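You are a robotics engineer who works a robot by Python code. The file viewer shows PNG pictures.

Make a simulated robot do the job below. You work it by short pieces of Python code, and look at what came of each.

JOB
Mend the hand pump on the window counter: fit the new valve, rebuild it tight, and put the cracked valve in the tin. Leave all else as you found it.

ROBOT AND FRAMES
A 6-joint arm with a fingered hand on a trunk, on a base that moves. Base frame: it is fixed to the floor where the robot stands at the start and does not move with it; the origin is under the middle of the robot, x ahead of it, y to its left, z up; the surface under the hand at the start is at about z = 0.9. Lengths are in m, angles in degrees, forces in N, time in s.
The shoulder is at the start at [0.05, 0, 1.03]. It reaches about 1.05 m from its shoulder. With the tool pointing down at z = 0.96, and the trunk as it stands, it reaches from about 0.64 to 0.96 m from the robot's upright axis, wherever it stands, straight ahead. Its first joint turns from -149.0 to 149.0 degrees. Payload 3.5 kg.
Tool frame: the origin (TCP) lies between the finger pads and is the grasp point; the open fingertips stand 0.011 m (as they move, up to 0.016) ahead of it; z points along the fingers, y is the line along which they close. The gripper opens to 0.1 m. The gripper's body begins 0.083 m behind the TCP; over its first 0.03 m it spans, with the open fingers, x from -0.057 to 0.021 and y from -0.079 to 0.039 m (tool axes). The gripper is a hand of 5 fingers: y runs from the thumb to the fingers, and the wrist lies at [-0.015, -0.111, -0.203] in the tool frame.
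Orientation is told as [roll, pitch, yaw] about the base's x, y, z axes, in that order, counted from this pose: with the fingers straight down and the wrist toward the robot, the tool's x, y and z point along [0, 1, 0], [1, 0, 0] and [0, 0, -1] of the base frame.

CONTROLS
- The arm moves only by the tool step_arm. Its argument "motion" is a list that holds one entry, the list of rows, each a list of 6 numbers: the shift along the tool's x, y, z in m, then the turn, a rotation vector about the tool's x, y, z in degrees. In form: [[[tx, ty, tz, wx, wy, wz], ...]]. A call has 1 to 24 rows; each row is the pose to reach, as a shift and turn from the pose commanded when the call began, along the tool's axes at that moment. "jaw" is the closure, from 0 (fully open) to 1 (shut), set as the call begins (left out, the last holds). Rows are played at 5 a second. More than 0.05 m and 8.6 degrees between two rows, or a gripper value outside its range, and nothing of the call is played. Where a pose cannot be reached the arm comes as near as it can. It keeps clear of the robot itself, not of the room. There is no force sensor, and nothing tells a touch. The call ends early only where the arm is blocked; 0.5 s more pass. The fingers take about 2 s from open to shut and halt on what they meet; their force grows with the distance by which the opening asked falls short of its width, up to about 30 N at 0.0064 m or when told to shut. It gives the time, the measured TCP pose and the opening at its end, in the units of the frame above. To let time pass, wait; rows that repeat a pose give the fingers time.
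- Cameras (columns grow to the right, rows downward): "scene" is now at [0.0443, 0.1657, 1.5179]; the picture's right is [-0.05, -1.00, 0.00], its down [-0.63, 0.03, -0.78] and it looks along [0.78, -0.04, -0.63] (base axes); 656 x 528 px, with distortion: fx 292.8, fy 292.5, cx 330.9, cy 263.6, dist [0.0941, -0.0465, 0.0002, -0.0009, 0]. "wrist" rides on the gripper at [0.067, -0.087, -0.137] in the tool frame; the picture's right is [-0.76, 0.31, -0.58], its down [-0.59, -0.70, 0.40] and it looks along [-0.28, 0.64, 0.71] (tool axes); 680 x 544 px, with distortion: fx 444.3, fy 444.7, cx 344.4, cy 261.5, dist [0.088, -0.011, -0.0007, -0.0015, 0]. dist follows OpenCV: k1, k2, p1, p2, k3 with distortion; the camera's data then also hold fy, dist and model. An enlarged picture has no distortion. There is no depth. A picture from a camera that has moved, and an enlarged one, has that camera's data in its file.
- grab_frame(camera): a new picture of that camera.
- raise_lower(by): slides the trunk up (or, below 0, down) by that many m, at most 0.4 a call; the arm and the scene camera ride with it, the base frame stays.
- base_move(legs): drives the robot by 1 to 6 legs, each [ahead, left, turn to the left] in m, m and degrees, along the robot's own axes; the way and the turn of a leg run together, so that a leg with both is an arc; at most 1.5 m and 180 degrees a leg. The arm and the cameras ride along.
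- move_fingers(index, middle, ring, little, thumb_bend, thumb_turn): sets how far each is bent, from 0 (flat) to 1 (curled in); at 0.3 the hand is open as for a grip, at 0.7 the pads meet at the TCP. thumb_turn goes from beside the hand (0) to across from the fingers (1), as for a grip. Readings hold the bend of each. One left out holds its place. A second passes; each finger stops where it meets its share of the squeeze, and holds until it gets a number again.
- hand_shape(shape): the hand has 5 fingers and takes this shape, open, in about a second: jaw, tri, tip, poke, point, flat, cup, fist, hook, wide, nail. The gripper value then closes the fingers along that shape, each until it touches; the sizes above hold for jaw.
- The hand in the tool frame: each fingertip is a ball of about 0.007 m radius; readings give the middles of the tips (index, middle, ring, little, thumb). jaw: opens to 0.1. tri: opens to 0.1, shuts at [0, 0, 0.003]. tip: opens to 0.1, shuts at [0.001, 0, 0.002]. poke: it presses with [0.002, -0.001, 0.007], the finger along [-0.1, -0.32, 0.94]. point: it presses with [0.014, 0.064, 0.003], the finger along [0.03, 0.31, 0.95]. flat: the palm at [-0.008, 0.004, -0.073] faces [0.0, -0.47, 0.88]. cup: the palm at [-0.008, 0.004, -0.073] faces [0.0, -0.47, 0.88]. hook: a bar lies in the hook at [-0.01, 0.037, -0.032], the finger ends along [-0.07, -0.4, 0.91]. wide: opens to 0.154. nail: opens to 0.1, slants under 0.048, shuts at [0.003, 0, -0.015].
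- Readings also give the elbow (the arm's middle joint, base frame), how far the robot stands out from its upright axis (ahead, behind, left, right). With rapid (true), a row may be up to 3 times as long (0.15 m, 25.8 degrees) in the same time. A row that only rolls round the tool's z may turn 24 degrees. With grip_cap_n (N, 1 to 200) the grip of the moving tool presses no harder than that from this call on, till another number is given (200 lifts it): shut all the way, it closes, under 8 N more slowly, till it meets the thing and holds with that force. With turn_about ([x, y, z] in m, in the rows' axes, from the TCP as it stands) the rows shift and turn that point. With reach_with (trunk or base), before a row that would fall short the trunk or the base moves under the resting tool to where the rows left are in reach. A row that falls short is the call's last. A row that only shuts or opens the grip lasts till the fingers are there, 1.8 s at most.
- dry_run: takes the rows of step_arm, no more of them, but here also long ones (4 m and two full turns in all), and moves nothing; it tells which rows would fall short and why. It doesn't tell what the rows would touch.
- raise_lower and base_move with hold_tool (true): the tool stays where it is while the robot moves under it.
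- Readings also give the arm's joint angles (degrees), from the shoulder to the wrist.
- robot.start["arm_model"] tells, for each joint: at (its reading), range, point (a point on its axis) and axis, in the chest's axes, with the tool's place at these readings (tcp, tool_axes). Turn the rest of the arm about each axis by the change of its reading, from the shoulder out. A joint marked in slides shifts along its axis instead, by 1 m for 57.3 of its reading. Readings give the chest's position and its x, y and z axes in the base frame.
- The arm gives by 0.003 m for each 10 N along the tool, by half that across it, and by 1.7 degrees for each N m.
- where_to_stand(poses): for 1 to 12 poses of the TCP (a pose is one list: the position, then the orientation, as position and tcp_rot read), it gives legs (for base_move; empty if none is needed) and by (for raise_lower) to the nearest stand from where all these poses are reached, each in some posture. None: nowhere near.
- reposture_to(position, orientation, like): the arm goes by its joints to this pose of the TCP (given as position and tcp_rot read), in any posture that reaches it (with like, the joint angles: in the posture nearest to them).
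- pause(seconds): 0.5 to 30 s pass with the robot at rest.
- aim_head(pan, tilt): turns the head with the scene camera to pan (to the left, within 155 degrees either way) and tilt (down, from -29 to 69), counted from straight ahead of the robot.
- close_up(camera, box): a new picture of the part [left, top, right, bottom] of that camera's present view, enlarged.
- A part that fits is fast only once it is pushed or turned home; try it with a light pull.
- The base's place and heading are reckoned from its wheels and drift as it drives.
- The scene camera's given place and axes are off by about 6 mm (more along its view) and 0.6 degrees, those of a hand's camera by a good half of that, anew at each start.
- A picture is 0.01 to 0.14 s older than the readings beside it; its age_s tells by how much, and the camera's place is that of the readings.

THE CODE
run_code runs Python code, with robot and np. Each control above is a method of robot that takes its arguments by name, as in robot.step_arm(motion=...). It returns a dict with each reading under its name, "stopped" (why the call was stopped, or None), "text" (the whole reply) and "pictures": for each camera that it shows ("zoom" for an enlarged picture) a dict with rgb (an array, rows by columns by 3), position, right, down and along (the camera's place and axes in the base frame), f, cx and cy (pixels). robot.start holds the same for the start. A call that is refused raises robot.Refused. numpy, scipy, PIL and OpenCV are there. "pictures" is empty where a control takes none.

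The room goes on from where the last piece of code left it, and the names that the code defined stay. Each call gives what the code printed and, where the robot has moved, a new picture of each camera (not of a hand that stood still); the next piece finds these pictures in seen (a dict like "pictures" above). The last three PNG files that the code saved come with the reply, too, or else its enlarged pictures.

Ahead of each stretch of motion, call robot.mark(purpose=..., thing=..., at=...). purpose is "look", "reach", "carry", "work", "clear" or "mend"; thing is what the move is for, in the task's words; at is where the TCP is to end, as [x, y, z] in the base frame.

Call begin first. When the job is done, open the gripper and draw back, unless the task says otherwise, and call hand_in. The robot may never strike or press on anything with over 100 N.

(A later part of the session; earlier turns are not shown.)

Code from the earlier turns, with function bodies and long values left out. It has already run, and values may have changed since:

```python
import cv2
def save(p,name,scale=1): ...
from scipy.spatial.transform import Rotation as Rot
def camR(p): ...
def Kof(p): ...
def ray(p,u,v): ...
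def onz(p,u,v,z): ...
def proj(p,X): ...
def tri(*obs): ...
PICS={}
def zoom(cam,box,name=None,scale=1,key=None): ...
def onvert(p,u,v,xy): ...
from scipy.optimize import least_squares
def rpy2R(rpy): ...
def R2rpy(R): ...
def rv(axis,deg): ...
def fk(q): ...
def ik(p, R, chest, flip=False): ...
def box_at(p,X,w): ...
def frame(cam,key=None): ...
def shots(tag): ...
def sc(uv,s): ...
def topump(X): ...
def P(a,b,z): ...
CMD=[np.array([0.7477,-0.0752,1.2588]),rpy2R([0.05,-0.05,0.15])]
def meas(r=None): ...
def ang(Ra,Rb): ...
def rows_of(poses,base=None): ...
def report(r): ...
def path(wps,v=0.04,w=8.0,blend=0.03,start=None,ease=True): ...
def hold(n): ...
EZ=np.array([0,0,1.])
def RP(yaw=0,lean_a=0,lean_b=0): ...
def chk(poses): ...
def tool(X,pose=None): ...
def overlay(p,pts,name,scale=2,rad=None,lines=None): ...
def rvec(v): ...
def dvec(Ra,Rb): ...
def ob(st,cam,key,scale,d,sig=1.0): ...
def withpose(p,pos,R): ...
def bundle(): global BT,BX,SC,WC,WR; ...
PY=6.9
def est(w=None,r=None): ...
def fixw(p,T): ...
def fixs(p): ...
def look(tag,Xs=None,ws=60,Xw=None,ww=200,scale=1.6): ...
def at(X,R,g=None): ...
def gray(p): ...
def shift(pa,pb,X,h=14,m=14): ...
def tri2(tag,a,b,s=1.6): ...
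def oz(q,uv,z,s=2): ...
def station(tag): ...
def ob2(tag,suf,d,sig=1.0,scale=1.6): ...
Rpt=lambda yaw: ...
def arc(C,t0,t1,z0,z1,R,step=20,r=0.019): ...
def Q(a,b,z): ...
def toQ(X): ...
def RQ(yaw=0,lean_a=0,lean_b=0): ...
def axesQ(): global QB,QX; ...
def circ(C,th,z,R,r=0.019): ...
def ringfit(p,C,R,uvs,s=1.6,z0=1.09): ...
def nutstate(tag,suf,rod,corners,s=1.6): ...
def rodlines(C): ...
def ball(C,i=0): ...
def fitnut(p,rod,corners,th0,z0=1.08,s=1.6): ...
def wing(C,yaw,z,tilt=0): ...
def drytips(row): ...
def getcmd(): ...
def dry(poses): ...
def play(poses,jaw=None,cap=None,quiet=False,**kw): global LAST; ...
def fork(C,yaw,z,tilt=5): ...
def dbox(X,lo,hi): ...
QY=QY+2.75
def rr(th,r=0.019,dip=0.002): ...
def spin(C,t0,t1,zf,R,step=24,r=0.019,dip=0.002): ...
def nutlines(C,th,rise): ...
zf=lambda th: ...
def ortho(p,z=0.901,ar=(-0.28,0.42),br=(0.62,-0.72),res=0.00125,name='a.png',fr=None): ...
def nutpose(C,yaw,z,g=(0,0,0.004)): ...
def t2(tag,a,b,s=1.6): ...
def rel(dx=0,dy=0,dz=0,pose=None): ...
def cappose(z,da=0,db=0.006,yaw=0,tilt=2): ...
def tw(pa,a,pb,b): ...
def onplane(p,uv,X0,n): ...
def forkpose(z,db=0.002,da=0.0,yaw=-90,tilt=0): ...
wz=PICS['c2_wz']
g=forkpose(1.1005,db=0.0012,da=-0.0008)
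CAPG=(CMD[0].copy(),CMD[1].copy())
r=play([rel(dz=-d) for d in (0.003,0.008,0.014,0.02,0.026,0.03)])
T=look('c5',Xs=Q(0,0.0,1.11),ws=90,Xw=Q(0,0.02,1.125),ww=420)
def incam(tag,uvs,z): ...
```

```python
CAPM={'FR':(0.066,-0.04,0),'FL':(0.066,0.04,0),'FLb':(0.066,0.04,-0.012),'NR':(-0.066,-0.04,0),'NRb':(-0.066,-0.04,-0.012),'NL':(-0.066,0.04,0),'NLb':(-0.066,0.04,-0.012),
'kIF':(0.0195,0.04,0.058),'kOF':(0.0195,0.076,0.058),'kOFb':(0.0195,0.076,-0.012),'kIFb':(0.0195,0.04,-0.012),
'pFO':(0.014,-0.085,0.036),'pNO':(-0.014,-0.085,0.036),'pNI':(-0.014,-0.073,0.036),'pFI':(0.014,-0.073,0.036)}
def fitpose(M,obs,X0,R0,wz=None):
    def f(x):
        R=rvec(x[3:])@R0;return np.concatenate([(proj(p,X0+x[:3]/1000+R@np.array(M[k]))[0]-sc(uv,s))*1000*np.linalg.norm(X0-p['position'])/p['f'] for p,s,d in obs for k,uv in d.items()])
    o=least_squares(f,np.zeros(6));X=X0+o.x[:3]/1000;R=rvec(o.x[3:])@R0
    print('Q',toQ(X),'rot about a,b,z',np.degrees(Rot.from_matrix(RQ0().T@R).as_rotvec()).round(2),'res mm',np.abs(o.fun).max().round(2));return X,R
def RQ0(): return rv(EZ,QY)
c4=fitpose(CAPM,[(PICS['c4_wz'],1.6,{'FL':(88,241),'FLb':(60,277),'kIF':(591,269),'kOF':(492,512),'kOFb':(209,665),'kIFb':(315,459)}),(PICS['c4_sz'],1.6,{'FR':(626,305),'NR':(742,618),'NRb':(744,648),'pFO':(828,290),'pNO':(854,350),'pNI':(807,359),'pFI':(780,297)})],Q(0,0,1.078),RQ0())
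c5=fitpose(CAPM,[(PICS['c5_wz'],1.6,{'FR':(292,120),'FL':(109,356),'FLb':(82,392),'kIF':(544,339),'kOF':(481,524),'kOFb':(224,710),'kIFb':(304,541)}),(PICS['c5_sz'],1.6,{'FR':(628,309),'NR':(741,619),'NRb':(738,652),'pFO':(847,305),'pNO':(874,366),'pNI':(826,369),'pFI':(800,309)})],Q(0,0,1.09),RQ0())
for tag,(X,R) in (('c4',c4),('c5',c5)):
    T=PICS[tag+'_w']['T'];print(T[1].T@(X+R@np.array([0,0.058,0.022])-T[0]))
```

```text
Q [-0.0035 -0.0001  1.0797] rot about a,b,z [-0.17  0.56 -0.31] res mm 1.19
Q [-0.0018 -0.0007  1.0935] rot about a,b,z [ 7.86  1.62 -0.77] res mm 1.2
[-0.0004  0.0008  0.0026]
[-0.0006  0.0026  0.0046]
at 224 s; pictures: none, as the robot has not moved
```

```python
pin0=tool((-0.0004,0.0008,0.0026),CAPG)
def caplift(h,roll,g=(-0.0005,0.001,0.0044),da=0,db=0): return at(pin0+h*EZ+da*QX+db*QB,rv(QX,-roll)@CAPG[1],g)
robot.mark(purpose='mend',thing='cap',at=[float(x) for x in caplift(0.017,7)[0]])
r=play(path([caplift(0.017,7)],v=0.004,w=2.4,ease=False));print(r['bend'],r['fingertips'])
T=look('c6',Xs=Q(0,0.0,1.11),ws=90,Xw=Q(0,0.02,1.12),ww=420)
```

```text
t 224.7 pump [0.015  0.0513 1.1171] rpy [-0.2, -6.1, -75.1] err mm(pump axes) [ 2.3 -0.1 -5. ] rot err [0.8 0.4 0. ] gap 0.0263 stopped None
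[0.56, 0.56, 0.63, 0.63, 0.58, 1.0] [[0.0047, 0.0237, 0.0038], [-0.012, 0.0245, 0.0054], [-0.0271, 0.0164, 0.0009], [-0.0426, 0.0171, -0.0112], [0.0002, -0.0211, 0.0023]]
est-cmd mm [ 1.2  0.4 -4.7] deg [0.85 0.29 0.09] scene cam [0.0746 0.2789 1.687 ]
at 225 s; pictures: scene, wrist, a.png, b.png
```

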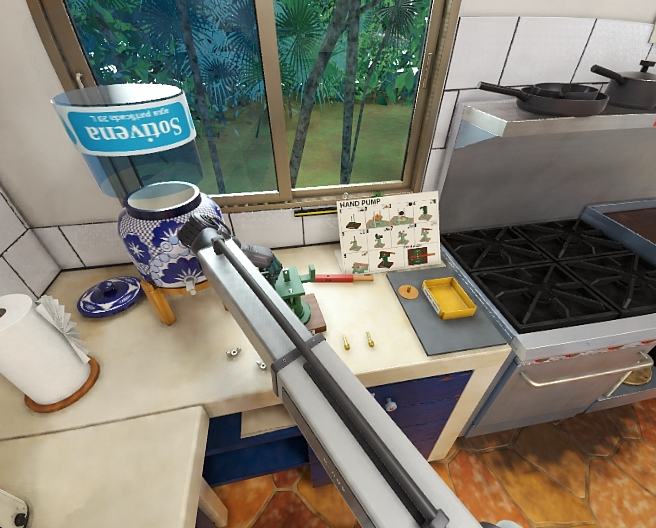

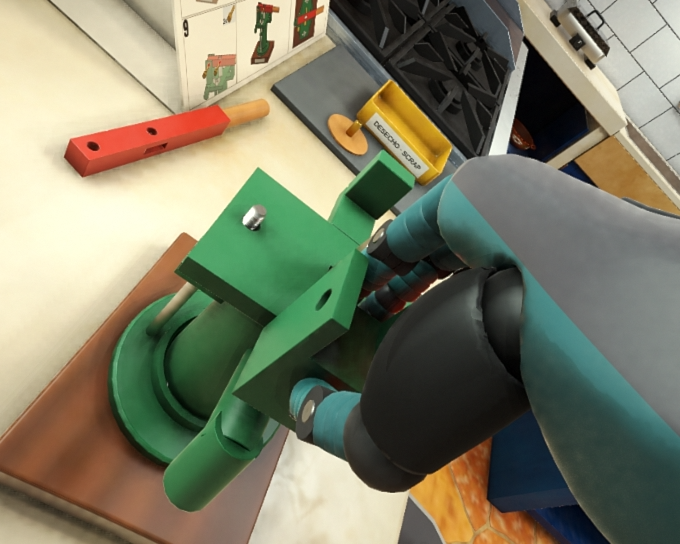

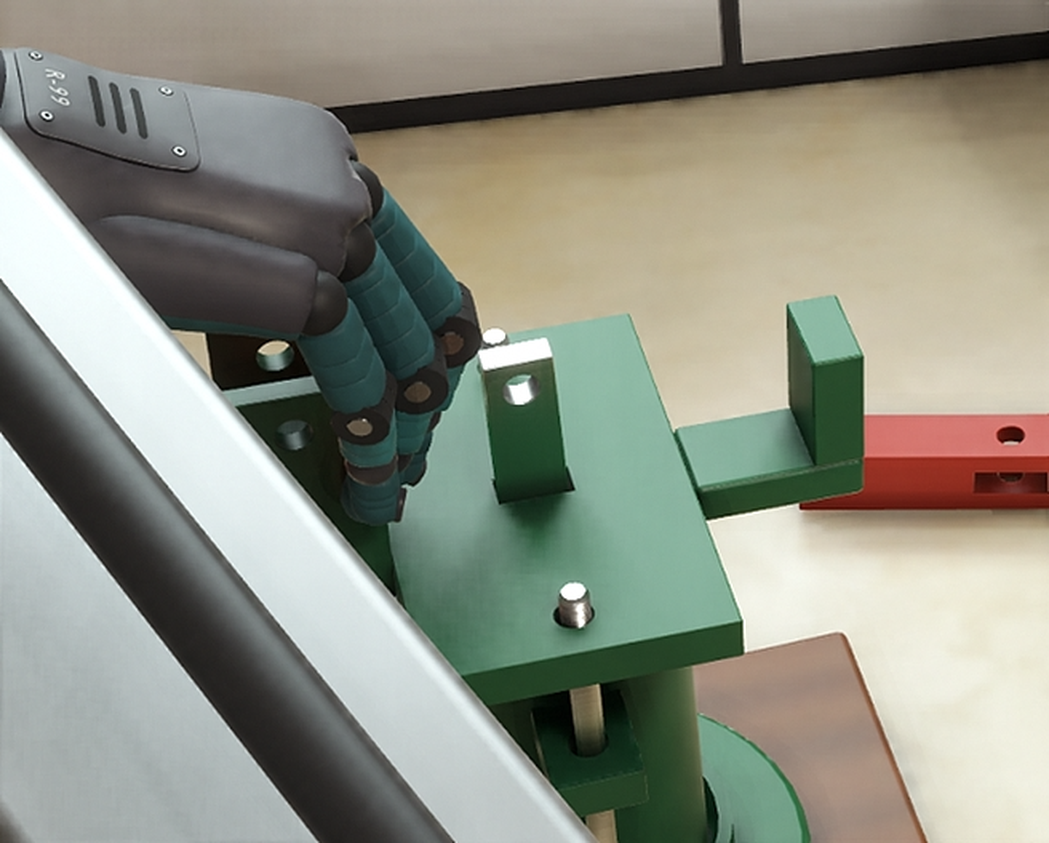

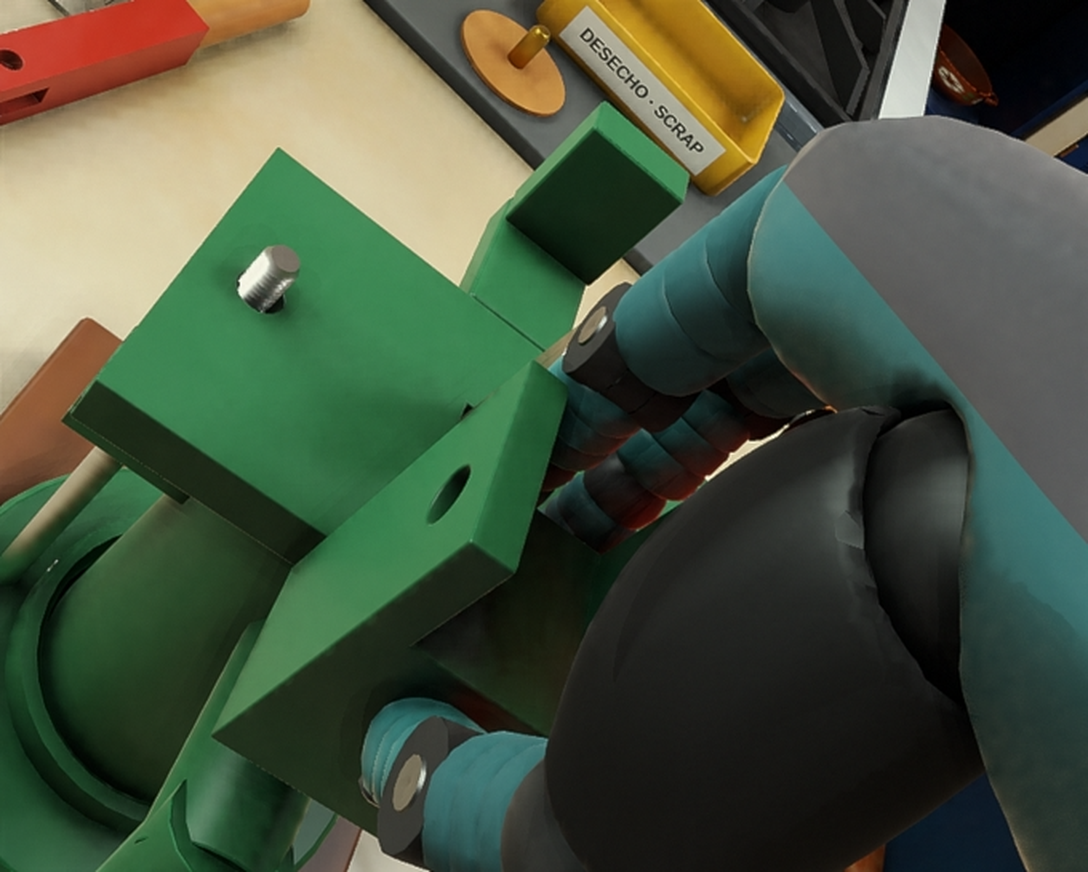

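```python
c6=fitpose(CAPM,[(PICS['c6_wz'],1.6,{'FR':(279,147),'FL':(97,377),'FLb':(62,419),'kIF':(535,360),'kOF':(469,540),'kOFb':(211,736),'kIFb':(292,565)}),(PICS['c6_sz'],1.6,{'FR':(629,314),'NR':(741,621),'NRb':(743,653),'pFO':(835,295),'pNO':(864,356),'pNI':(815,364),'pFI':(787,303)})],Q(0,0,1.09),RQ0())
def inhand(tag,c):
    T=PICS[tag+'_w']['T'];X,R=c
    print(tag,'pinch pt',T[1].T@(X+R@np.array([0,0.058,0.022])-T[0]),'rot',np.degrees(Rot.from_matrix((T[1].T@R)@(CAPG[1].T@RQ0()).T).as_rotvec()).round(2))
for tag,c in (('c4',c4),('c5',c5),('c6',c6)): inhand(tag,c)
r=play(hold(3),cap=200);print(r['bend'],r['fingertips'])
T=look('c7',Xs=Q(0,0.0,1.11),ws=90,Xw=Q(0,0.02,1.12),ww=420)
```

```text
Q [-0.002  -0.0003  1.0882] rot about a,b,z [ 1.97  1.81 -0.5 ] res mm 1.4
c4 pinch pt [-0.0004  0.0008  0.0026] rot [ 0.11 -0.53  0.79]
c5 pinch pt [-0.0006  0.0026  0.0046] rot [ 7.24 -1.53  0.55]
c6 pinch pt [-0.0009  0.0027  0.0056] rot [ 8.09 -1.67  0.5 ]
t 225.3 pump [0.0151 0.0509 1.1174] rpy [-0.3, -6.1, -75.3] err mm(pump axes) [ 2.3 -0.5 -4.7] rot err [ 0.8  0.5 -0.2] gap 0.0253 stopped None
[0.56, 0.56, 0.62, 0.63, 0.58, 1.0] [[0.0066, 0.0241, 0.0036], [-0.0108, 0.0238, 0.0055], [-0.0268, 0.0174, 0.001], [-0.0426, 0.0171, -0.0112], [0.0009, -0.0213, 0.0019]]
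est-cmd mm [ 1.2 -0.2 -5.1] deg [ 0.84  0.39 -0.11] scene cam [0.0747 0.2786 1.687 ]
at 225 s; pictures: scene, wrist, a.png, b.png
```

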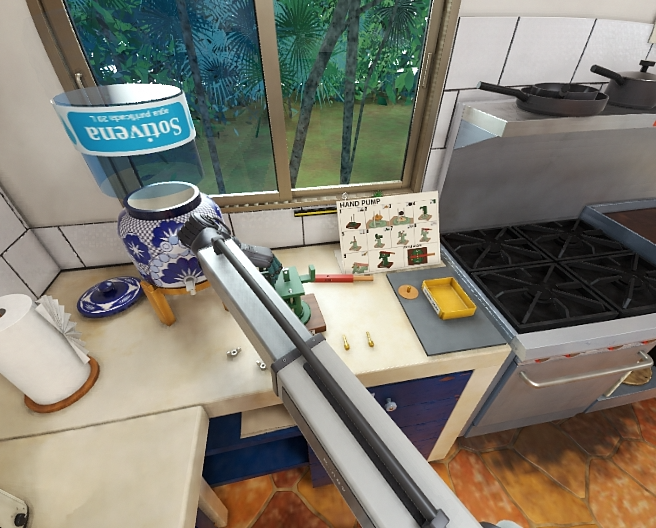

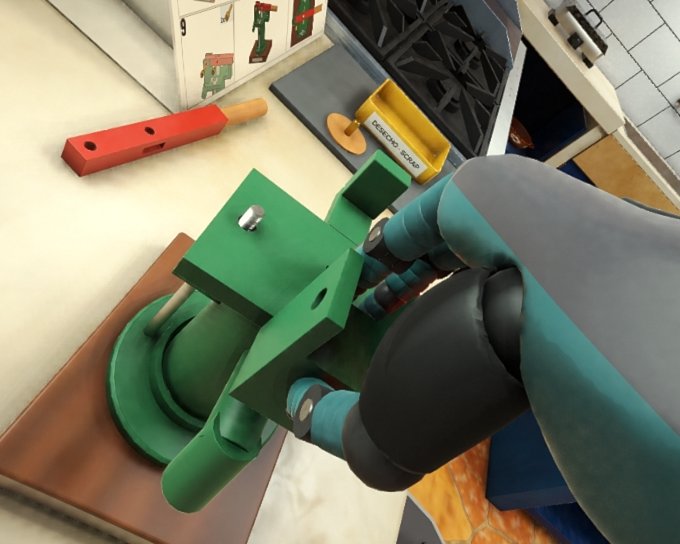

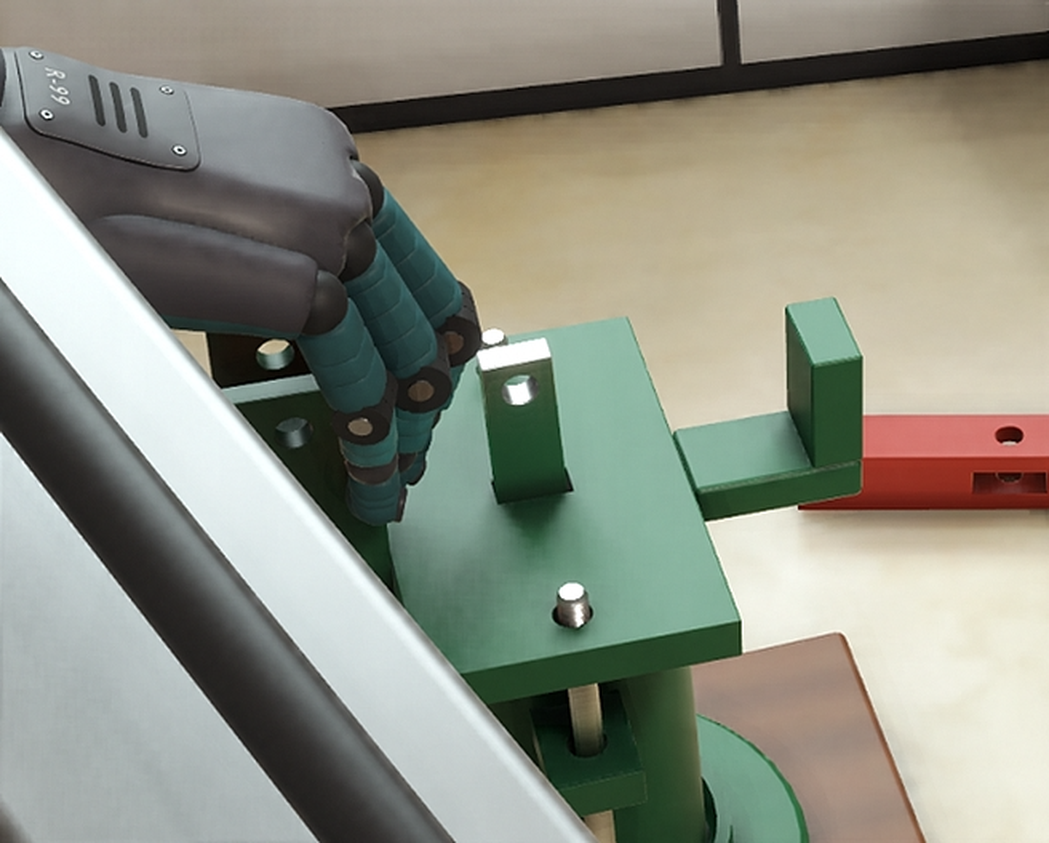

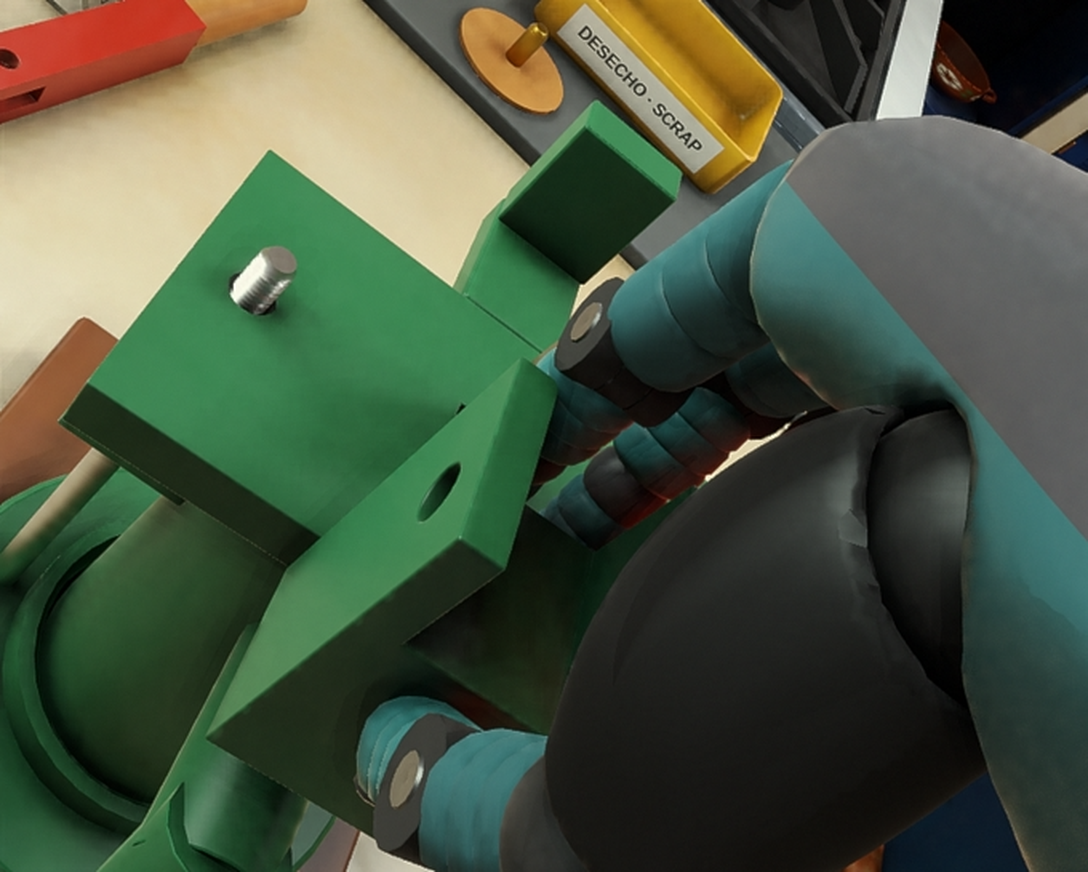

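```python
LAST=robot.pause(seconds=2);print(LAST['clock'],LAST['fingertips'],LAST['position'])
T=look('c8',Xs=Q(0,0.0,1.11),ws=90,Xw=Q(0,0.02,1.12),ww=420)
def flow(a,b,pts,h=14,m=20):
    ga=cv2.cvtColor(np.ascontiguousarray(a['rgb']).astype(np.uint8),cv2.COLOR_RGB2GRAY);gb=cv2.cvtColor(np.ascontiguousarray(b['rgb']).astype(np.uint8),cv2.COLOR_RGB2GRAY)
    p0=np.array(pts,np.float32).reshape(-1,1,2);p1,st,er=cv2.calcOpticalFlowPyrLK(ga,gb,p0,None,winSize=(21,21),maxLevel=2);return (p1-p0).reshape(-1,2).round(2)
pts=[(254,168),(172,271),(353,248),(231,391),(381,150),(320,297)]
print(flow(PICS['c7_w'],PICS['c8_w'],pts))
```

```text
227.3 [[0.0062, 0.0248, 0.0038], [-0.0118, 0.0236, 0.004], [-0.0273, 0.0155, 0.0008], [-0.0426, 0.0171, -0.0112], [-0.0003, -0.0211, 0.0021]] [0.7374, 0.4337, 1.1173]
est-cmd mm [ 1.2 -0.2 -5.1] deg [ 0.84  0.38 -0.02] scene cam [0.0747 0.2786 1.687 ]
[[1.25 0.41]
 [1.08 0.24]
 [1.37 0.76]
 [0.75 0.12]
 [0.88 0.79]
 [1.29 0.6 ]]
at 227 s; pictures: scene, wrist, a.png, b.png
```

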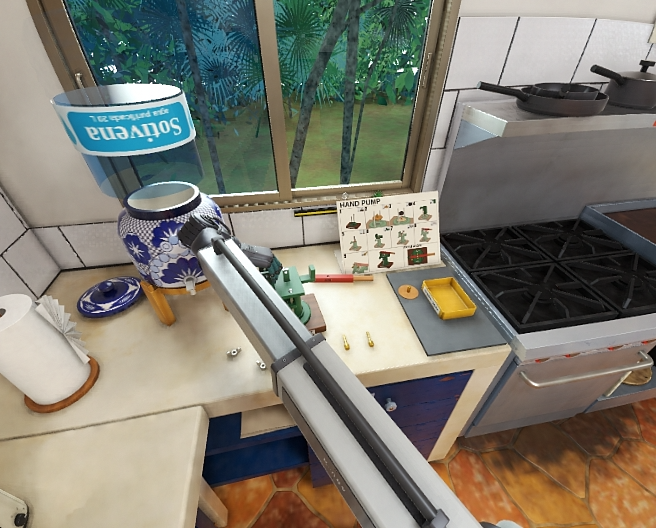

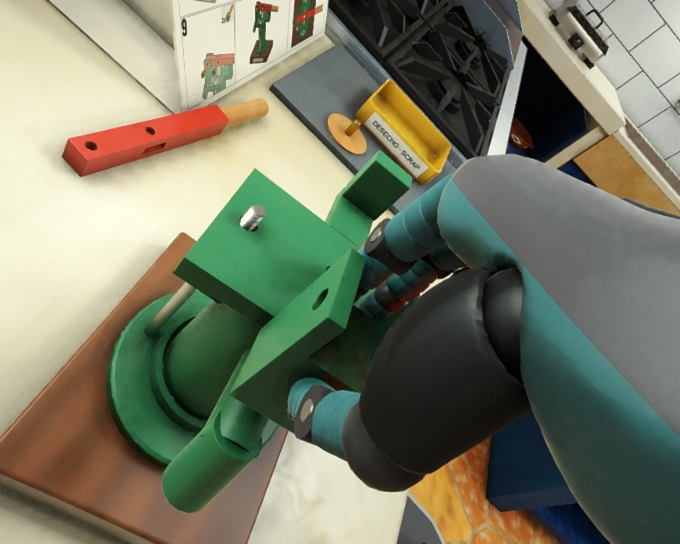

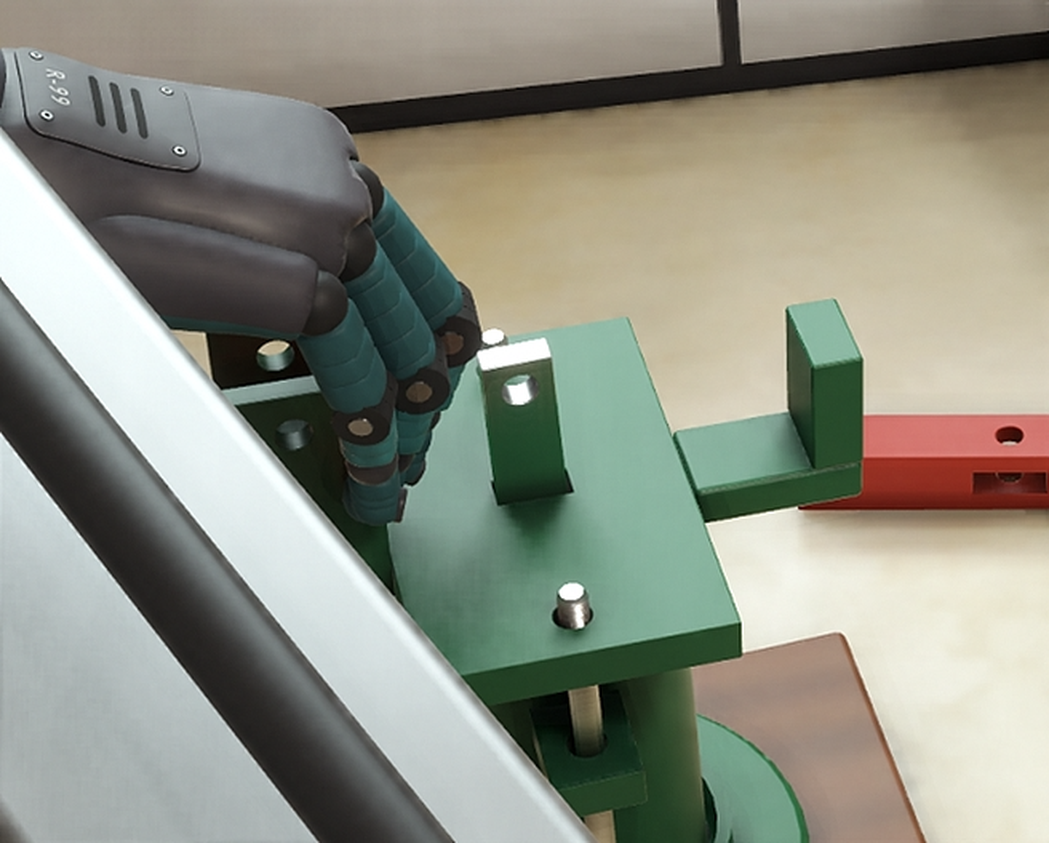

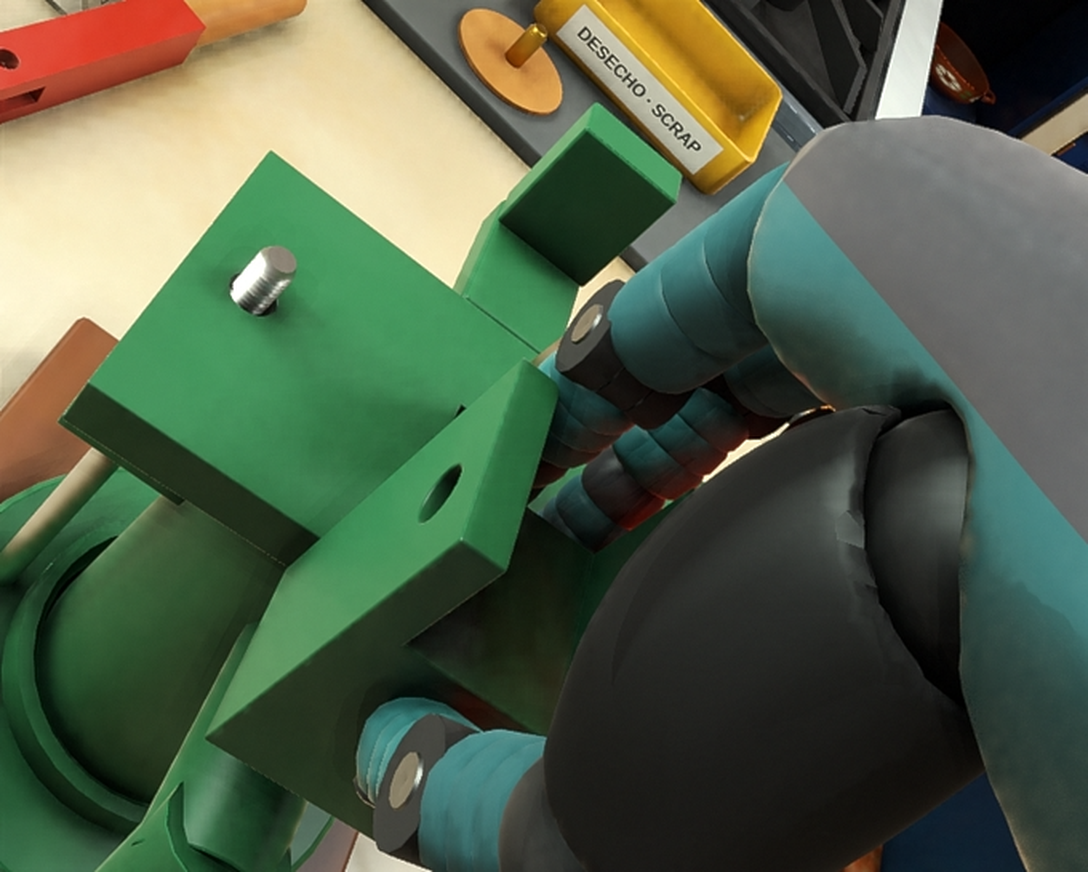

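```python
def caplift(h,roll,pitch=0,g=(-0.0005,0.001,0.0044),da=0,db=0): return at(pin0+h*EZ+da*QX+db*QB,rv(QB,-pitch)@rv(QX,-roll)@CAPG[1],g)
robot.mark(purpose='carry',thing='cap',at=[float(x) for x in P(0.04,-0.232,0.945)])
r=play(path([caplift(0.028,8.5,2,da=-0.0015),caplift(0.09,8.5,2,da=-0.0015)],v=0.011,blend=0.003));print(r['fingertips'])
T=look('c9',Xs=Q(0,0.0,1.13),ws=110)
print(flow(PICS['c8_w'],PICS['c9_w'],pts))
```

```text
t 229.7 pump [0.013  0.0512 1.1925] rpy [1.8, -8.1, -75.4] err mm(pump axes) [ 1.9 -0.1 -2.6] rot err [0.3 0.3 0. ] gap 0.0246 stopped None
[[0.0062, 0.0248, 0.0038], [-0.0118, 0.0236, 0.004], [-0.0273, 0.0155, 0.0008], [-0.0426, 0.0171, -0.0112], [-0.0003, -0.0211, 0.0021]]
est-cmd mm [ 0.8 -0.4 -2.2] deg [0.34 0.23 0.04] scene cam [0.0745 0.2789 1.687 ]
[[-5.52  4.39]
 [ 0.56  5.43]
 [-3.31  1.54]
 [ 1.81  5.67]
 [63.03 30.3 ]
 [-2.74  1.83]]
at 230 s; pictures: scene, wrist, a.png
```

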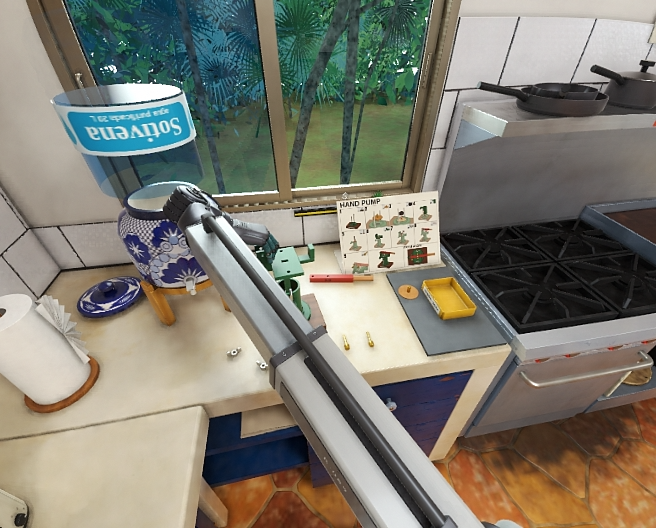

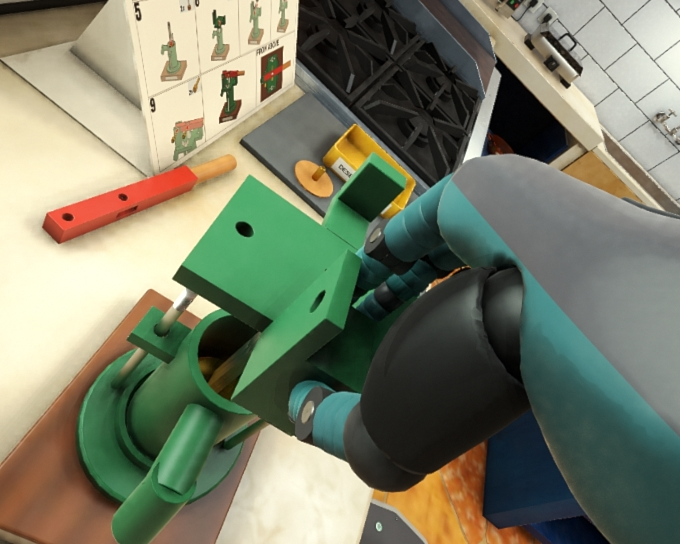

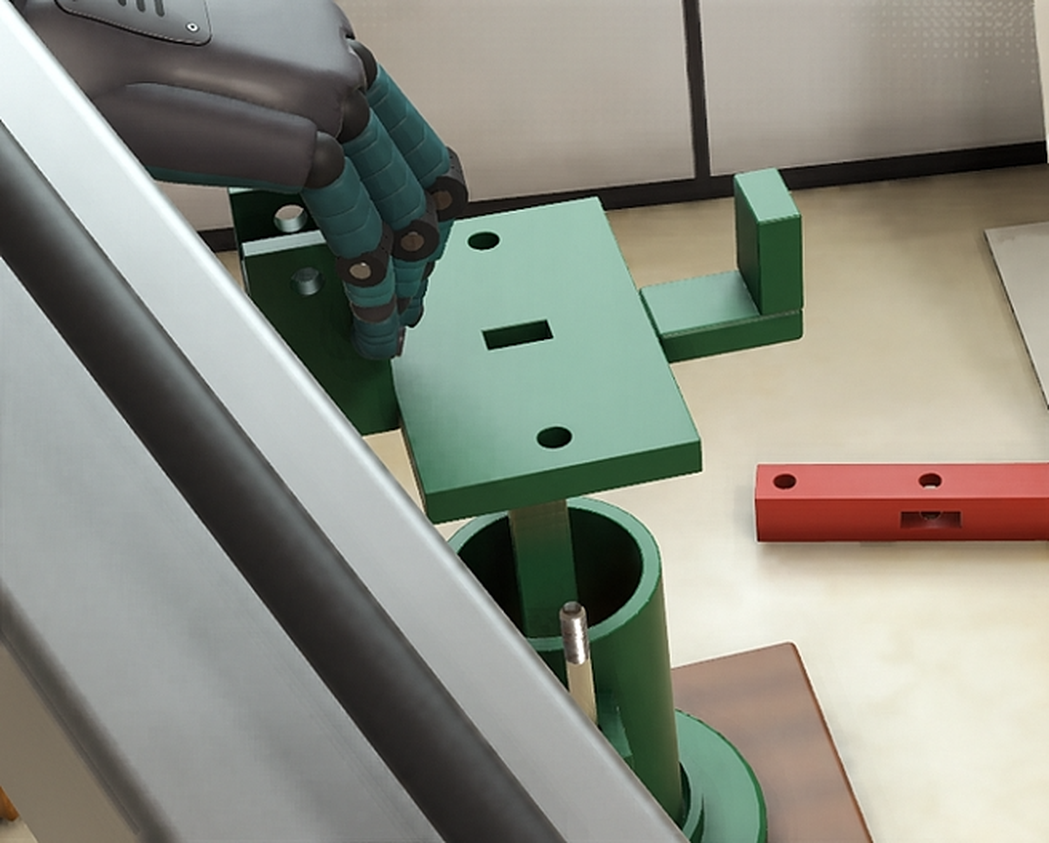

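```python
c9=fitpose(CAPM,[(PICS['c9_w'],1,{'FR':(249.5,175),'FL':(183,267),'FLb':(172,277),'kIF':(349,249),'kOF':(325,318),'kOFb':(230,398)}),(PICS['c9_sz'],1.6,{'FR':(598,197),'NR':(700,440),'NRb':(702,470),'NL':(424,493),'pFO':(777,169),'pNO':(802,215),'pNI':(758,222),'pFI':(734,175)})],Q(0,0,1.16),RQ0())
inhand('c9',c9)
def hand_for(c,Xt,Rt,cmd=None):
    """commanded pose that takes the held thing from pose c to (Xt,Rt)"""
    p,R=cmd or CMD;D=Rt@c[1].T;return (Xt+D@(p-c[0]),D@R)
Rpark=rv(EZ,PY+36)
over=hand_for(c9,P(0.045,-0.30,1.10),Rpark);low=hand_for(c9,P(0.045,-0.30,0.913+0.012),Rpark)
mid=hand_for(c9,P(0.035,-0.20,1.17),rv(EZ,PY+24))
w=path([mid,over,low],v=0.028,w=5,blend=[0.06,0.06])
for p,R in w:
    print(topump(p),topump(tool((-0.015,-0.111,-0.203),(p,R))),topump(tool(WC,(p,R))))
print(len(w),dry(w))
```

```text
Q [-0.0032 -0.0008  1.1642] rot about a,b,z [0.96 2.26 0.33] res mm 1.71
c9 pinch pt [-0.0007  0.0019  0.0061] rot [ 9.09 -4.06 -0.58]
[0.011  0.0362 1.1955] [-0.0331  0.1708  1.379 ] [0.0544 0.1498 1.3228]
[0.0108 0.0086 1.1962] [-0.0395  0.1416  1.3793] [0.049  0.1239 1.3236]
[ 0.0105 -0.0189  1.1968] [-0.046   0.1121  1.3796] [0.0436 0.0978 1.3244]
[ 0.0103 -0.0465  1.1975] [-0.0523  0.0824  1.3798] [0.038  0.0715 1.3252]
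[ 0.0101 -0.074   1.1982] [-0.0586  0.0525  1.3799] [0.0325 0.0451 1.3259]
[ 0.0099 -0.1015  1.1981] [-0.0647  0.0222  1.3794] [0.0268 0.0184 1.3259]
[ 0.0097 -0.1288  1.1944] [-0.0709 -0.0082  1.3753] [ 0.021  -0.0082  1.3222]
[ 0.0094 -0.1553  1.1868] [-0.0769 -0.0383  1.3674] [ 0.015  -0.0343  1.3146]
[ 0.0092 -0.1803  1.1753] [-0.0827 -0.0673  1.3557] [ 0.0091 -0.0591  1.3031]
[ 0.009  -0.2036  1.1607] [-0.0879 -0.0949  1.3411] [ 0.0034 -0.0826  1.2885]
[ 0.0088 -0.2243  1.1426] [-0.0925 -0.1196  1.323 ] [-0.0017 -0.1036  1.2704]
[ 0.0086 -0.2398  1.1199] [-0.0958 -0.1382  1.3003] [-0.0055 -0.1194  1.2477]
[ 0.0085 -0.2485  1.0939] [-0.0976 -0.1487  1.2742] [-0.0077 -0.1284  1.2216]
[ 0.0085 -0.2507  1.0664] [-0.098  -0.1513  1.2468] [-0.0082 -0.1307  1.1942]
[ 0.0085 -0.2507  1.0389] [-0.098  -0.1513  1.2193] [-0.0082 -0.1307  1.1667]
[ 0.0085 -0.2507  1.0113] [-0.098  -0.1513  1.1917] [-0.0082 -0.1307  1.1391]
[ 0.0085 -0.2507  0.9838] [-0.098  -0.1513  1.1642] [-0.0082 -0.1307  1.1116]
[ 0.0085 -0.2507  0.9645] [-0.098  -0.1513  1.1449] [-0.0082 -0.1307  1.0923]
[ 0.0085 -0.2507  0.9549] [-0.098  -0.1513  1.1353] [-0.0082 -0.1307  1.0826]
19 every row is in reach
at 230 s; pictures: scene, wrist
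```

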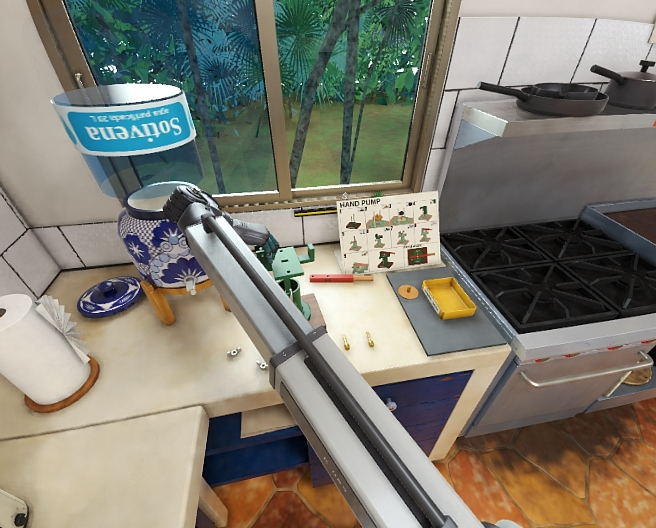

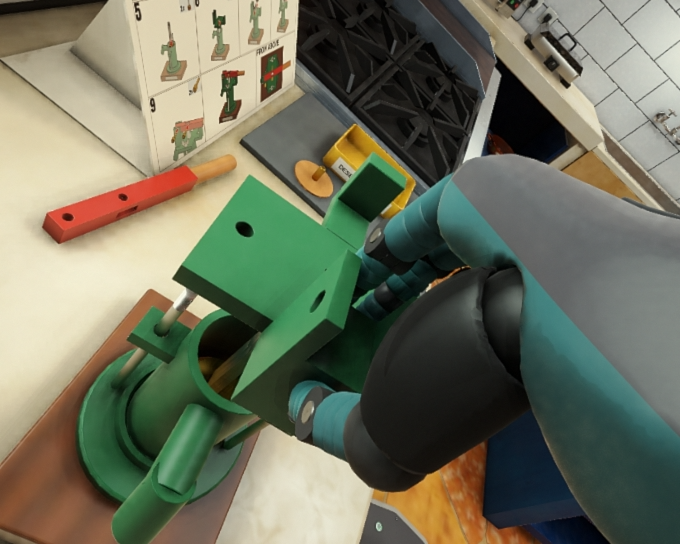

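```python
r=play(w);print(r['fingertips'])
T=look('c10',Xs=P(0.045,-0.30,0.93),ws=90,Xw=P(0.045,-0.30,0.93),ww=420)
print(flow(PICS['c9_w'],PICS['c10_w'],[(249.5,175),(172,277),(349,249),(230,398),(244,229),(318,299)]))
```

```text
t 234.1 pump [ 0.0097 -0.2491  0.9508] rpy [3.8, -9.1, -47.9] err mm(pump axes) [ 1.2  1.5 -4.1] rot err [-0.1  0.6  0.1] gap 0.0252 stopped None
[[0.0058, 0.0226, 0.004], [-0.0113, 0.0227, 0.0039], [-0.0273, 0.0155, 0.0008], [-0.0426, 0.0171, -0.0112], [0.0007, -0.0218, 0.0034]]
est-cmd mm [ 0.7  1.  -3.1] deg [-0.03  0.59  0.17] scene cam [0.0746 0.2771 1.6871]
[[ 75.04 -39.9 ]
 [ -1.11   4.17]
 [ -2.56   2.16]
 [ 29.17 -56.4 ]
 [  0.21   6.05]
 [ -4.95   0.04]]
at 234 s; pictures: scene, wrist, a.png, b.png
```

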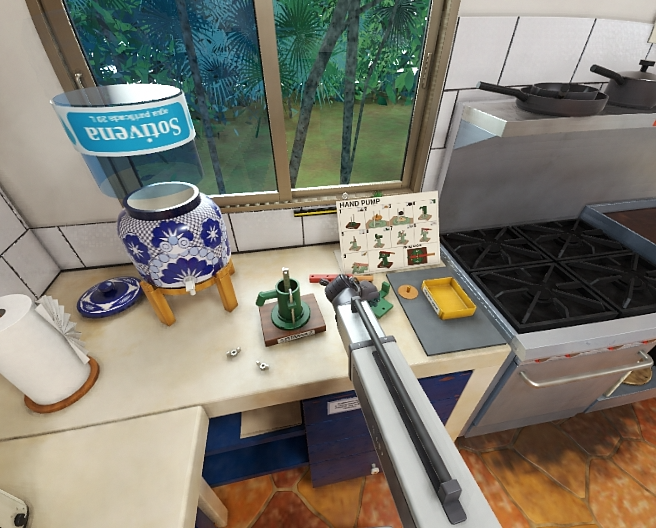

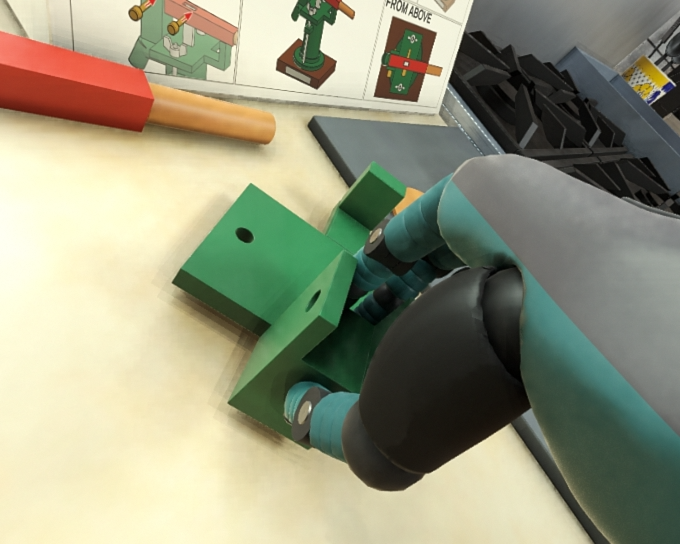

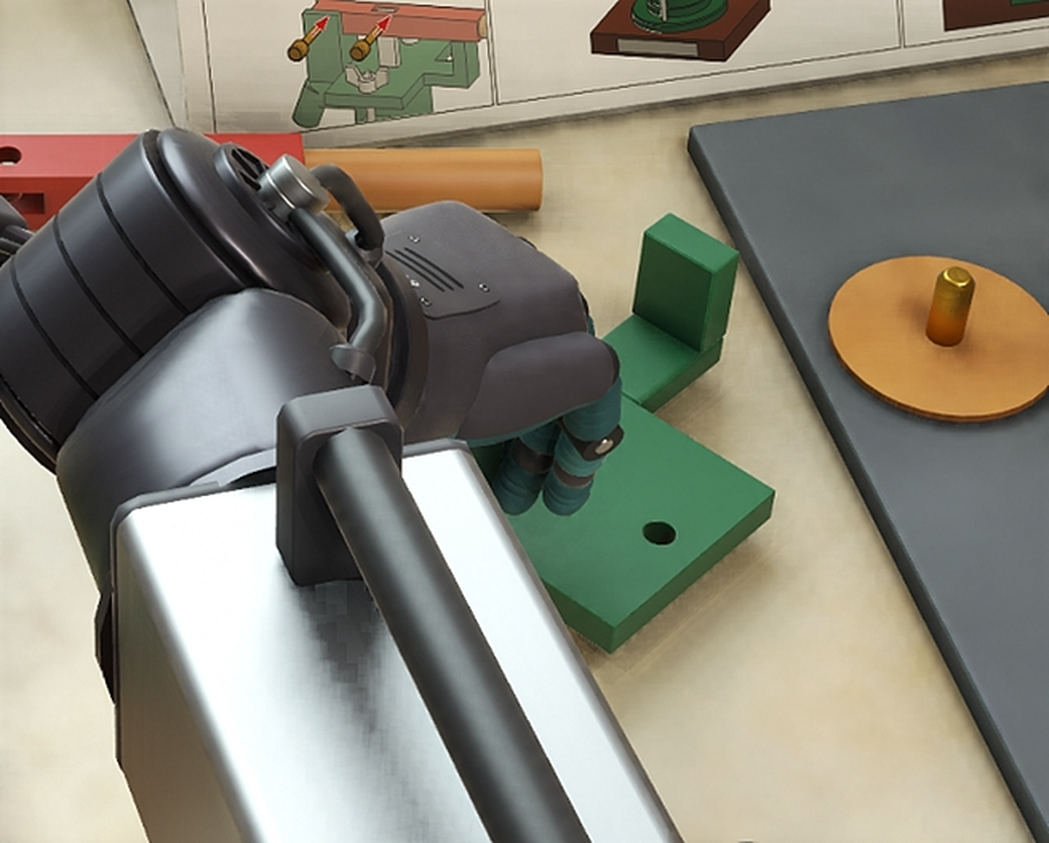

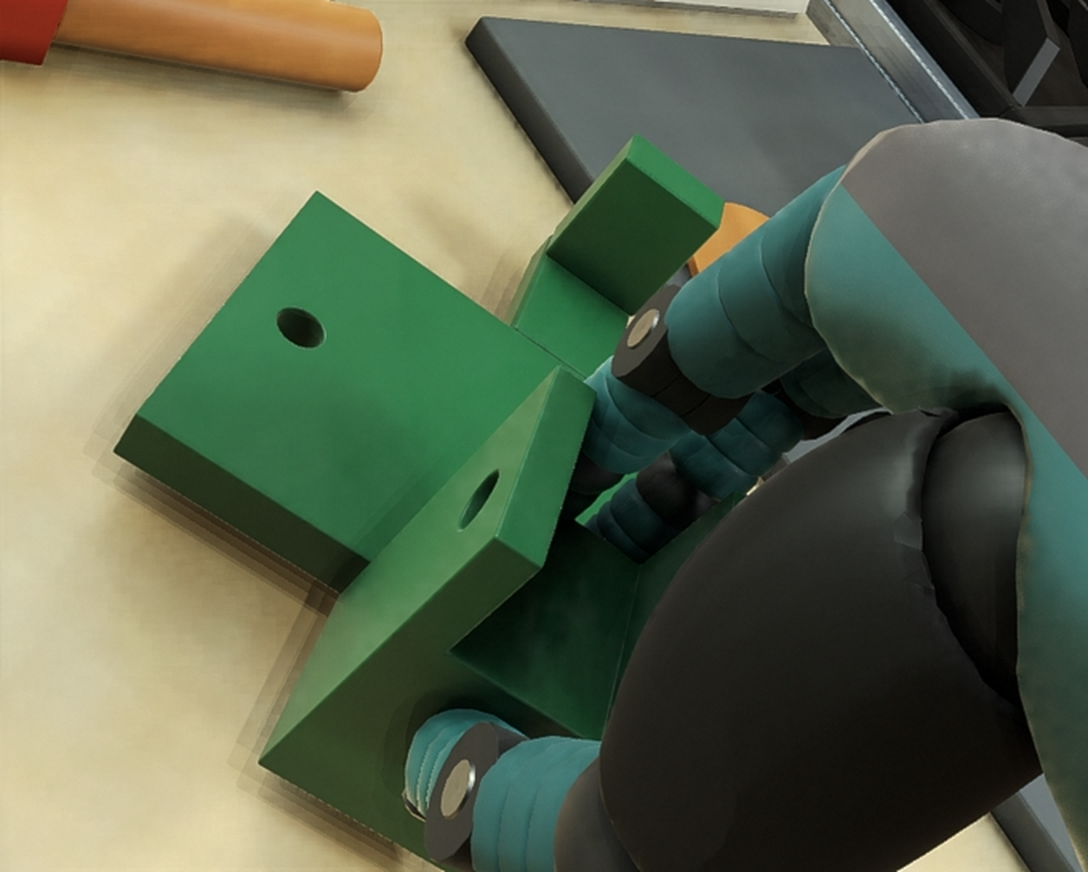

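```python
c10=fitpose(CAPM,[(PICS['c10_wz'],1.6,{'FR':(317,190),'FL':(137,414),'FLb':(114,451),'kIF':(557,365),'kOF':(497,537),'kOFb':(259,763)}),(PICS['c10_sz'],1.6,{'NR':(775,491),'NL':(612,628),'NLb':(611,652),'pFO':(670,213),'pNO':(738,252),'pNI':(714,270),'pFI':(646,231)})],P(0.045,-0.30,0.92),Rpark)
inhand('c10',c10)
print(np.degrees(Rot.from_matrix(Rpark.T@c10[1]).as_rotvec()),topump(c10[0]),[round((c10[0]+c10[1]@np.array(v))[2],4) for v in [(0.066,-0.04,-.012),(-0.066,-0.04,-.012),(0.066,0.04,-.012),(-0.066,0.04,-.012),(0,0.076,-.012),(0,-0.085,-.012)]])
down=hand_for(c10,np.r_[c10[0][:2],0.913-0.0035],Rpark)
print(down[0]-CMD[0])
r=play(path([down],v=0.004,ease=False));print(r['fingertips'])
```

```text
Q [-0.0204 -0.2902  0.9221] rot about a,b,z [ 1.24  1.88 26.39] res mm 1.52
c10 pinch pt [0.0001 0.0001 0.0063] rot [10.72 -5.4   1.16]
[ 1.643   1.5145 -1.6604] [ 0.0422 -0.298   0.9221] [np.float64(0.9072), np.float64(0.9107), np.float64(0.9094), np.float64(0.913), np.float64(0.9122), np.float64(0.9077)]
[-0.0025 -0.0011 -0.0143]
t 235.4 pump [ 0.0063 -0.2505  0.9406] rpy [5.5, -11.1, -46.6] err mm(pump axes) [ 0.4  0.9 -0. ] rot err [-0.3  0.2  0. ] gap 0.0252 stopped None
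[[0.0058, 0.0226, 0.004], [-0.0113, 0.0227, 0.0039], [-0.0273, 0.0155, 0.0008], [-0.0426, 0.0171, -0.0112], [0.0007, -0.0218, 0.0034]]
at 235 s; pictures: scene, wrist
```

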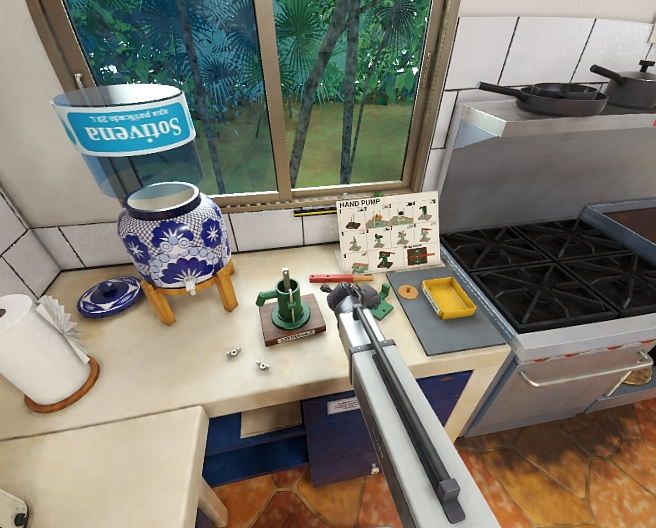

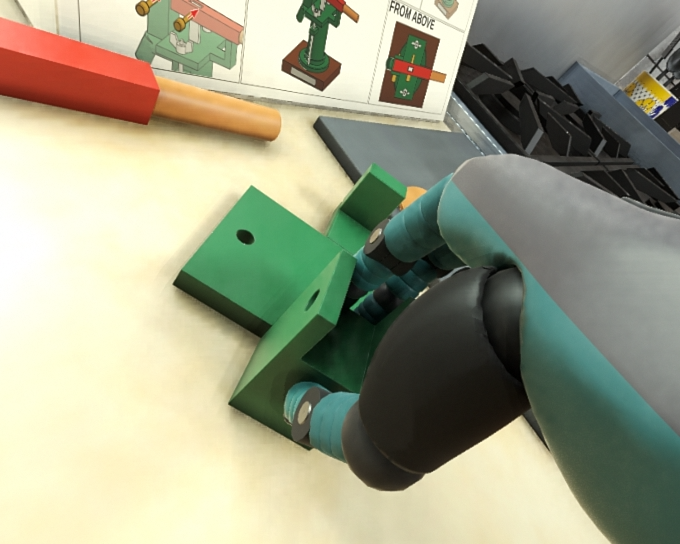

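```python
robot.mark(purpose='clear',thing='cap',at=[float(x) for x in CMD[0]+0.08*EZ])
r=play(hold(2),jaw=0.35);print(r['fingertips'])
T=look('c11',Xs=Q(0,0.01,1.03),ws=100,Xw=P(0.045,-0.30,0.93),ww=420,scale=2)
PICS['top5']=PICS['c11_sz']
```

```text
t 237.2 pump [ 0.0048 -0.252   0.939 ] rpy [5.9, -11.0, -46.6] err mm(pump axes) [-1.1 -0.5 -1.6] rot err [0.1 0.  0.1] gap 0.0655 stopped None
[[0.006, 0.0401, 0.0037], [-0.0115, 0.0397, 0.0043], [-0.0264, 0.0393, 0.0006], [-0.0423, 0.0402, -0.0151], [0.0001, -0.0413, 0.0028]]
est-cmd mm [-1.3 -1.  -1.3] deg [0.03 0.04 0.14] scene cam [0.0731 0.2771 1.6872]
at 237 s; pictures: scene, wrist, a.png, b.png
```

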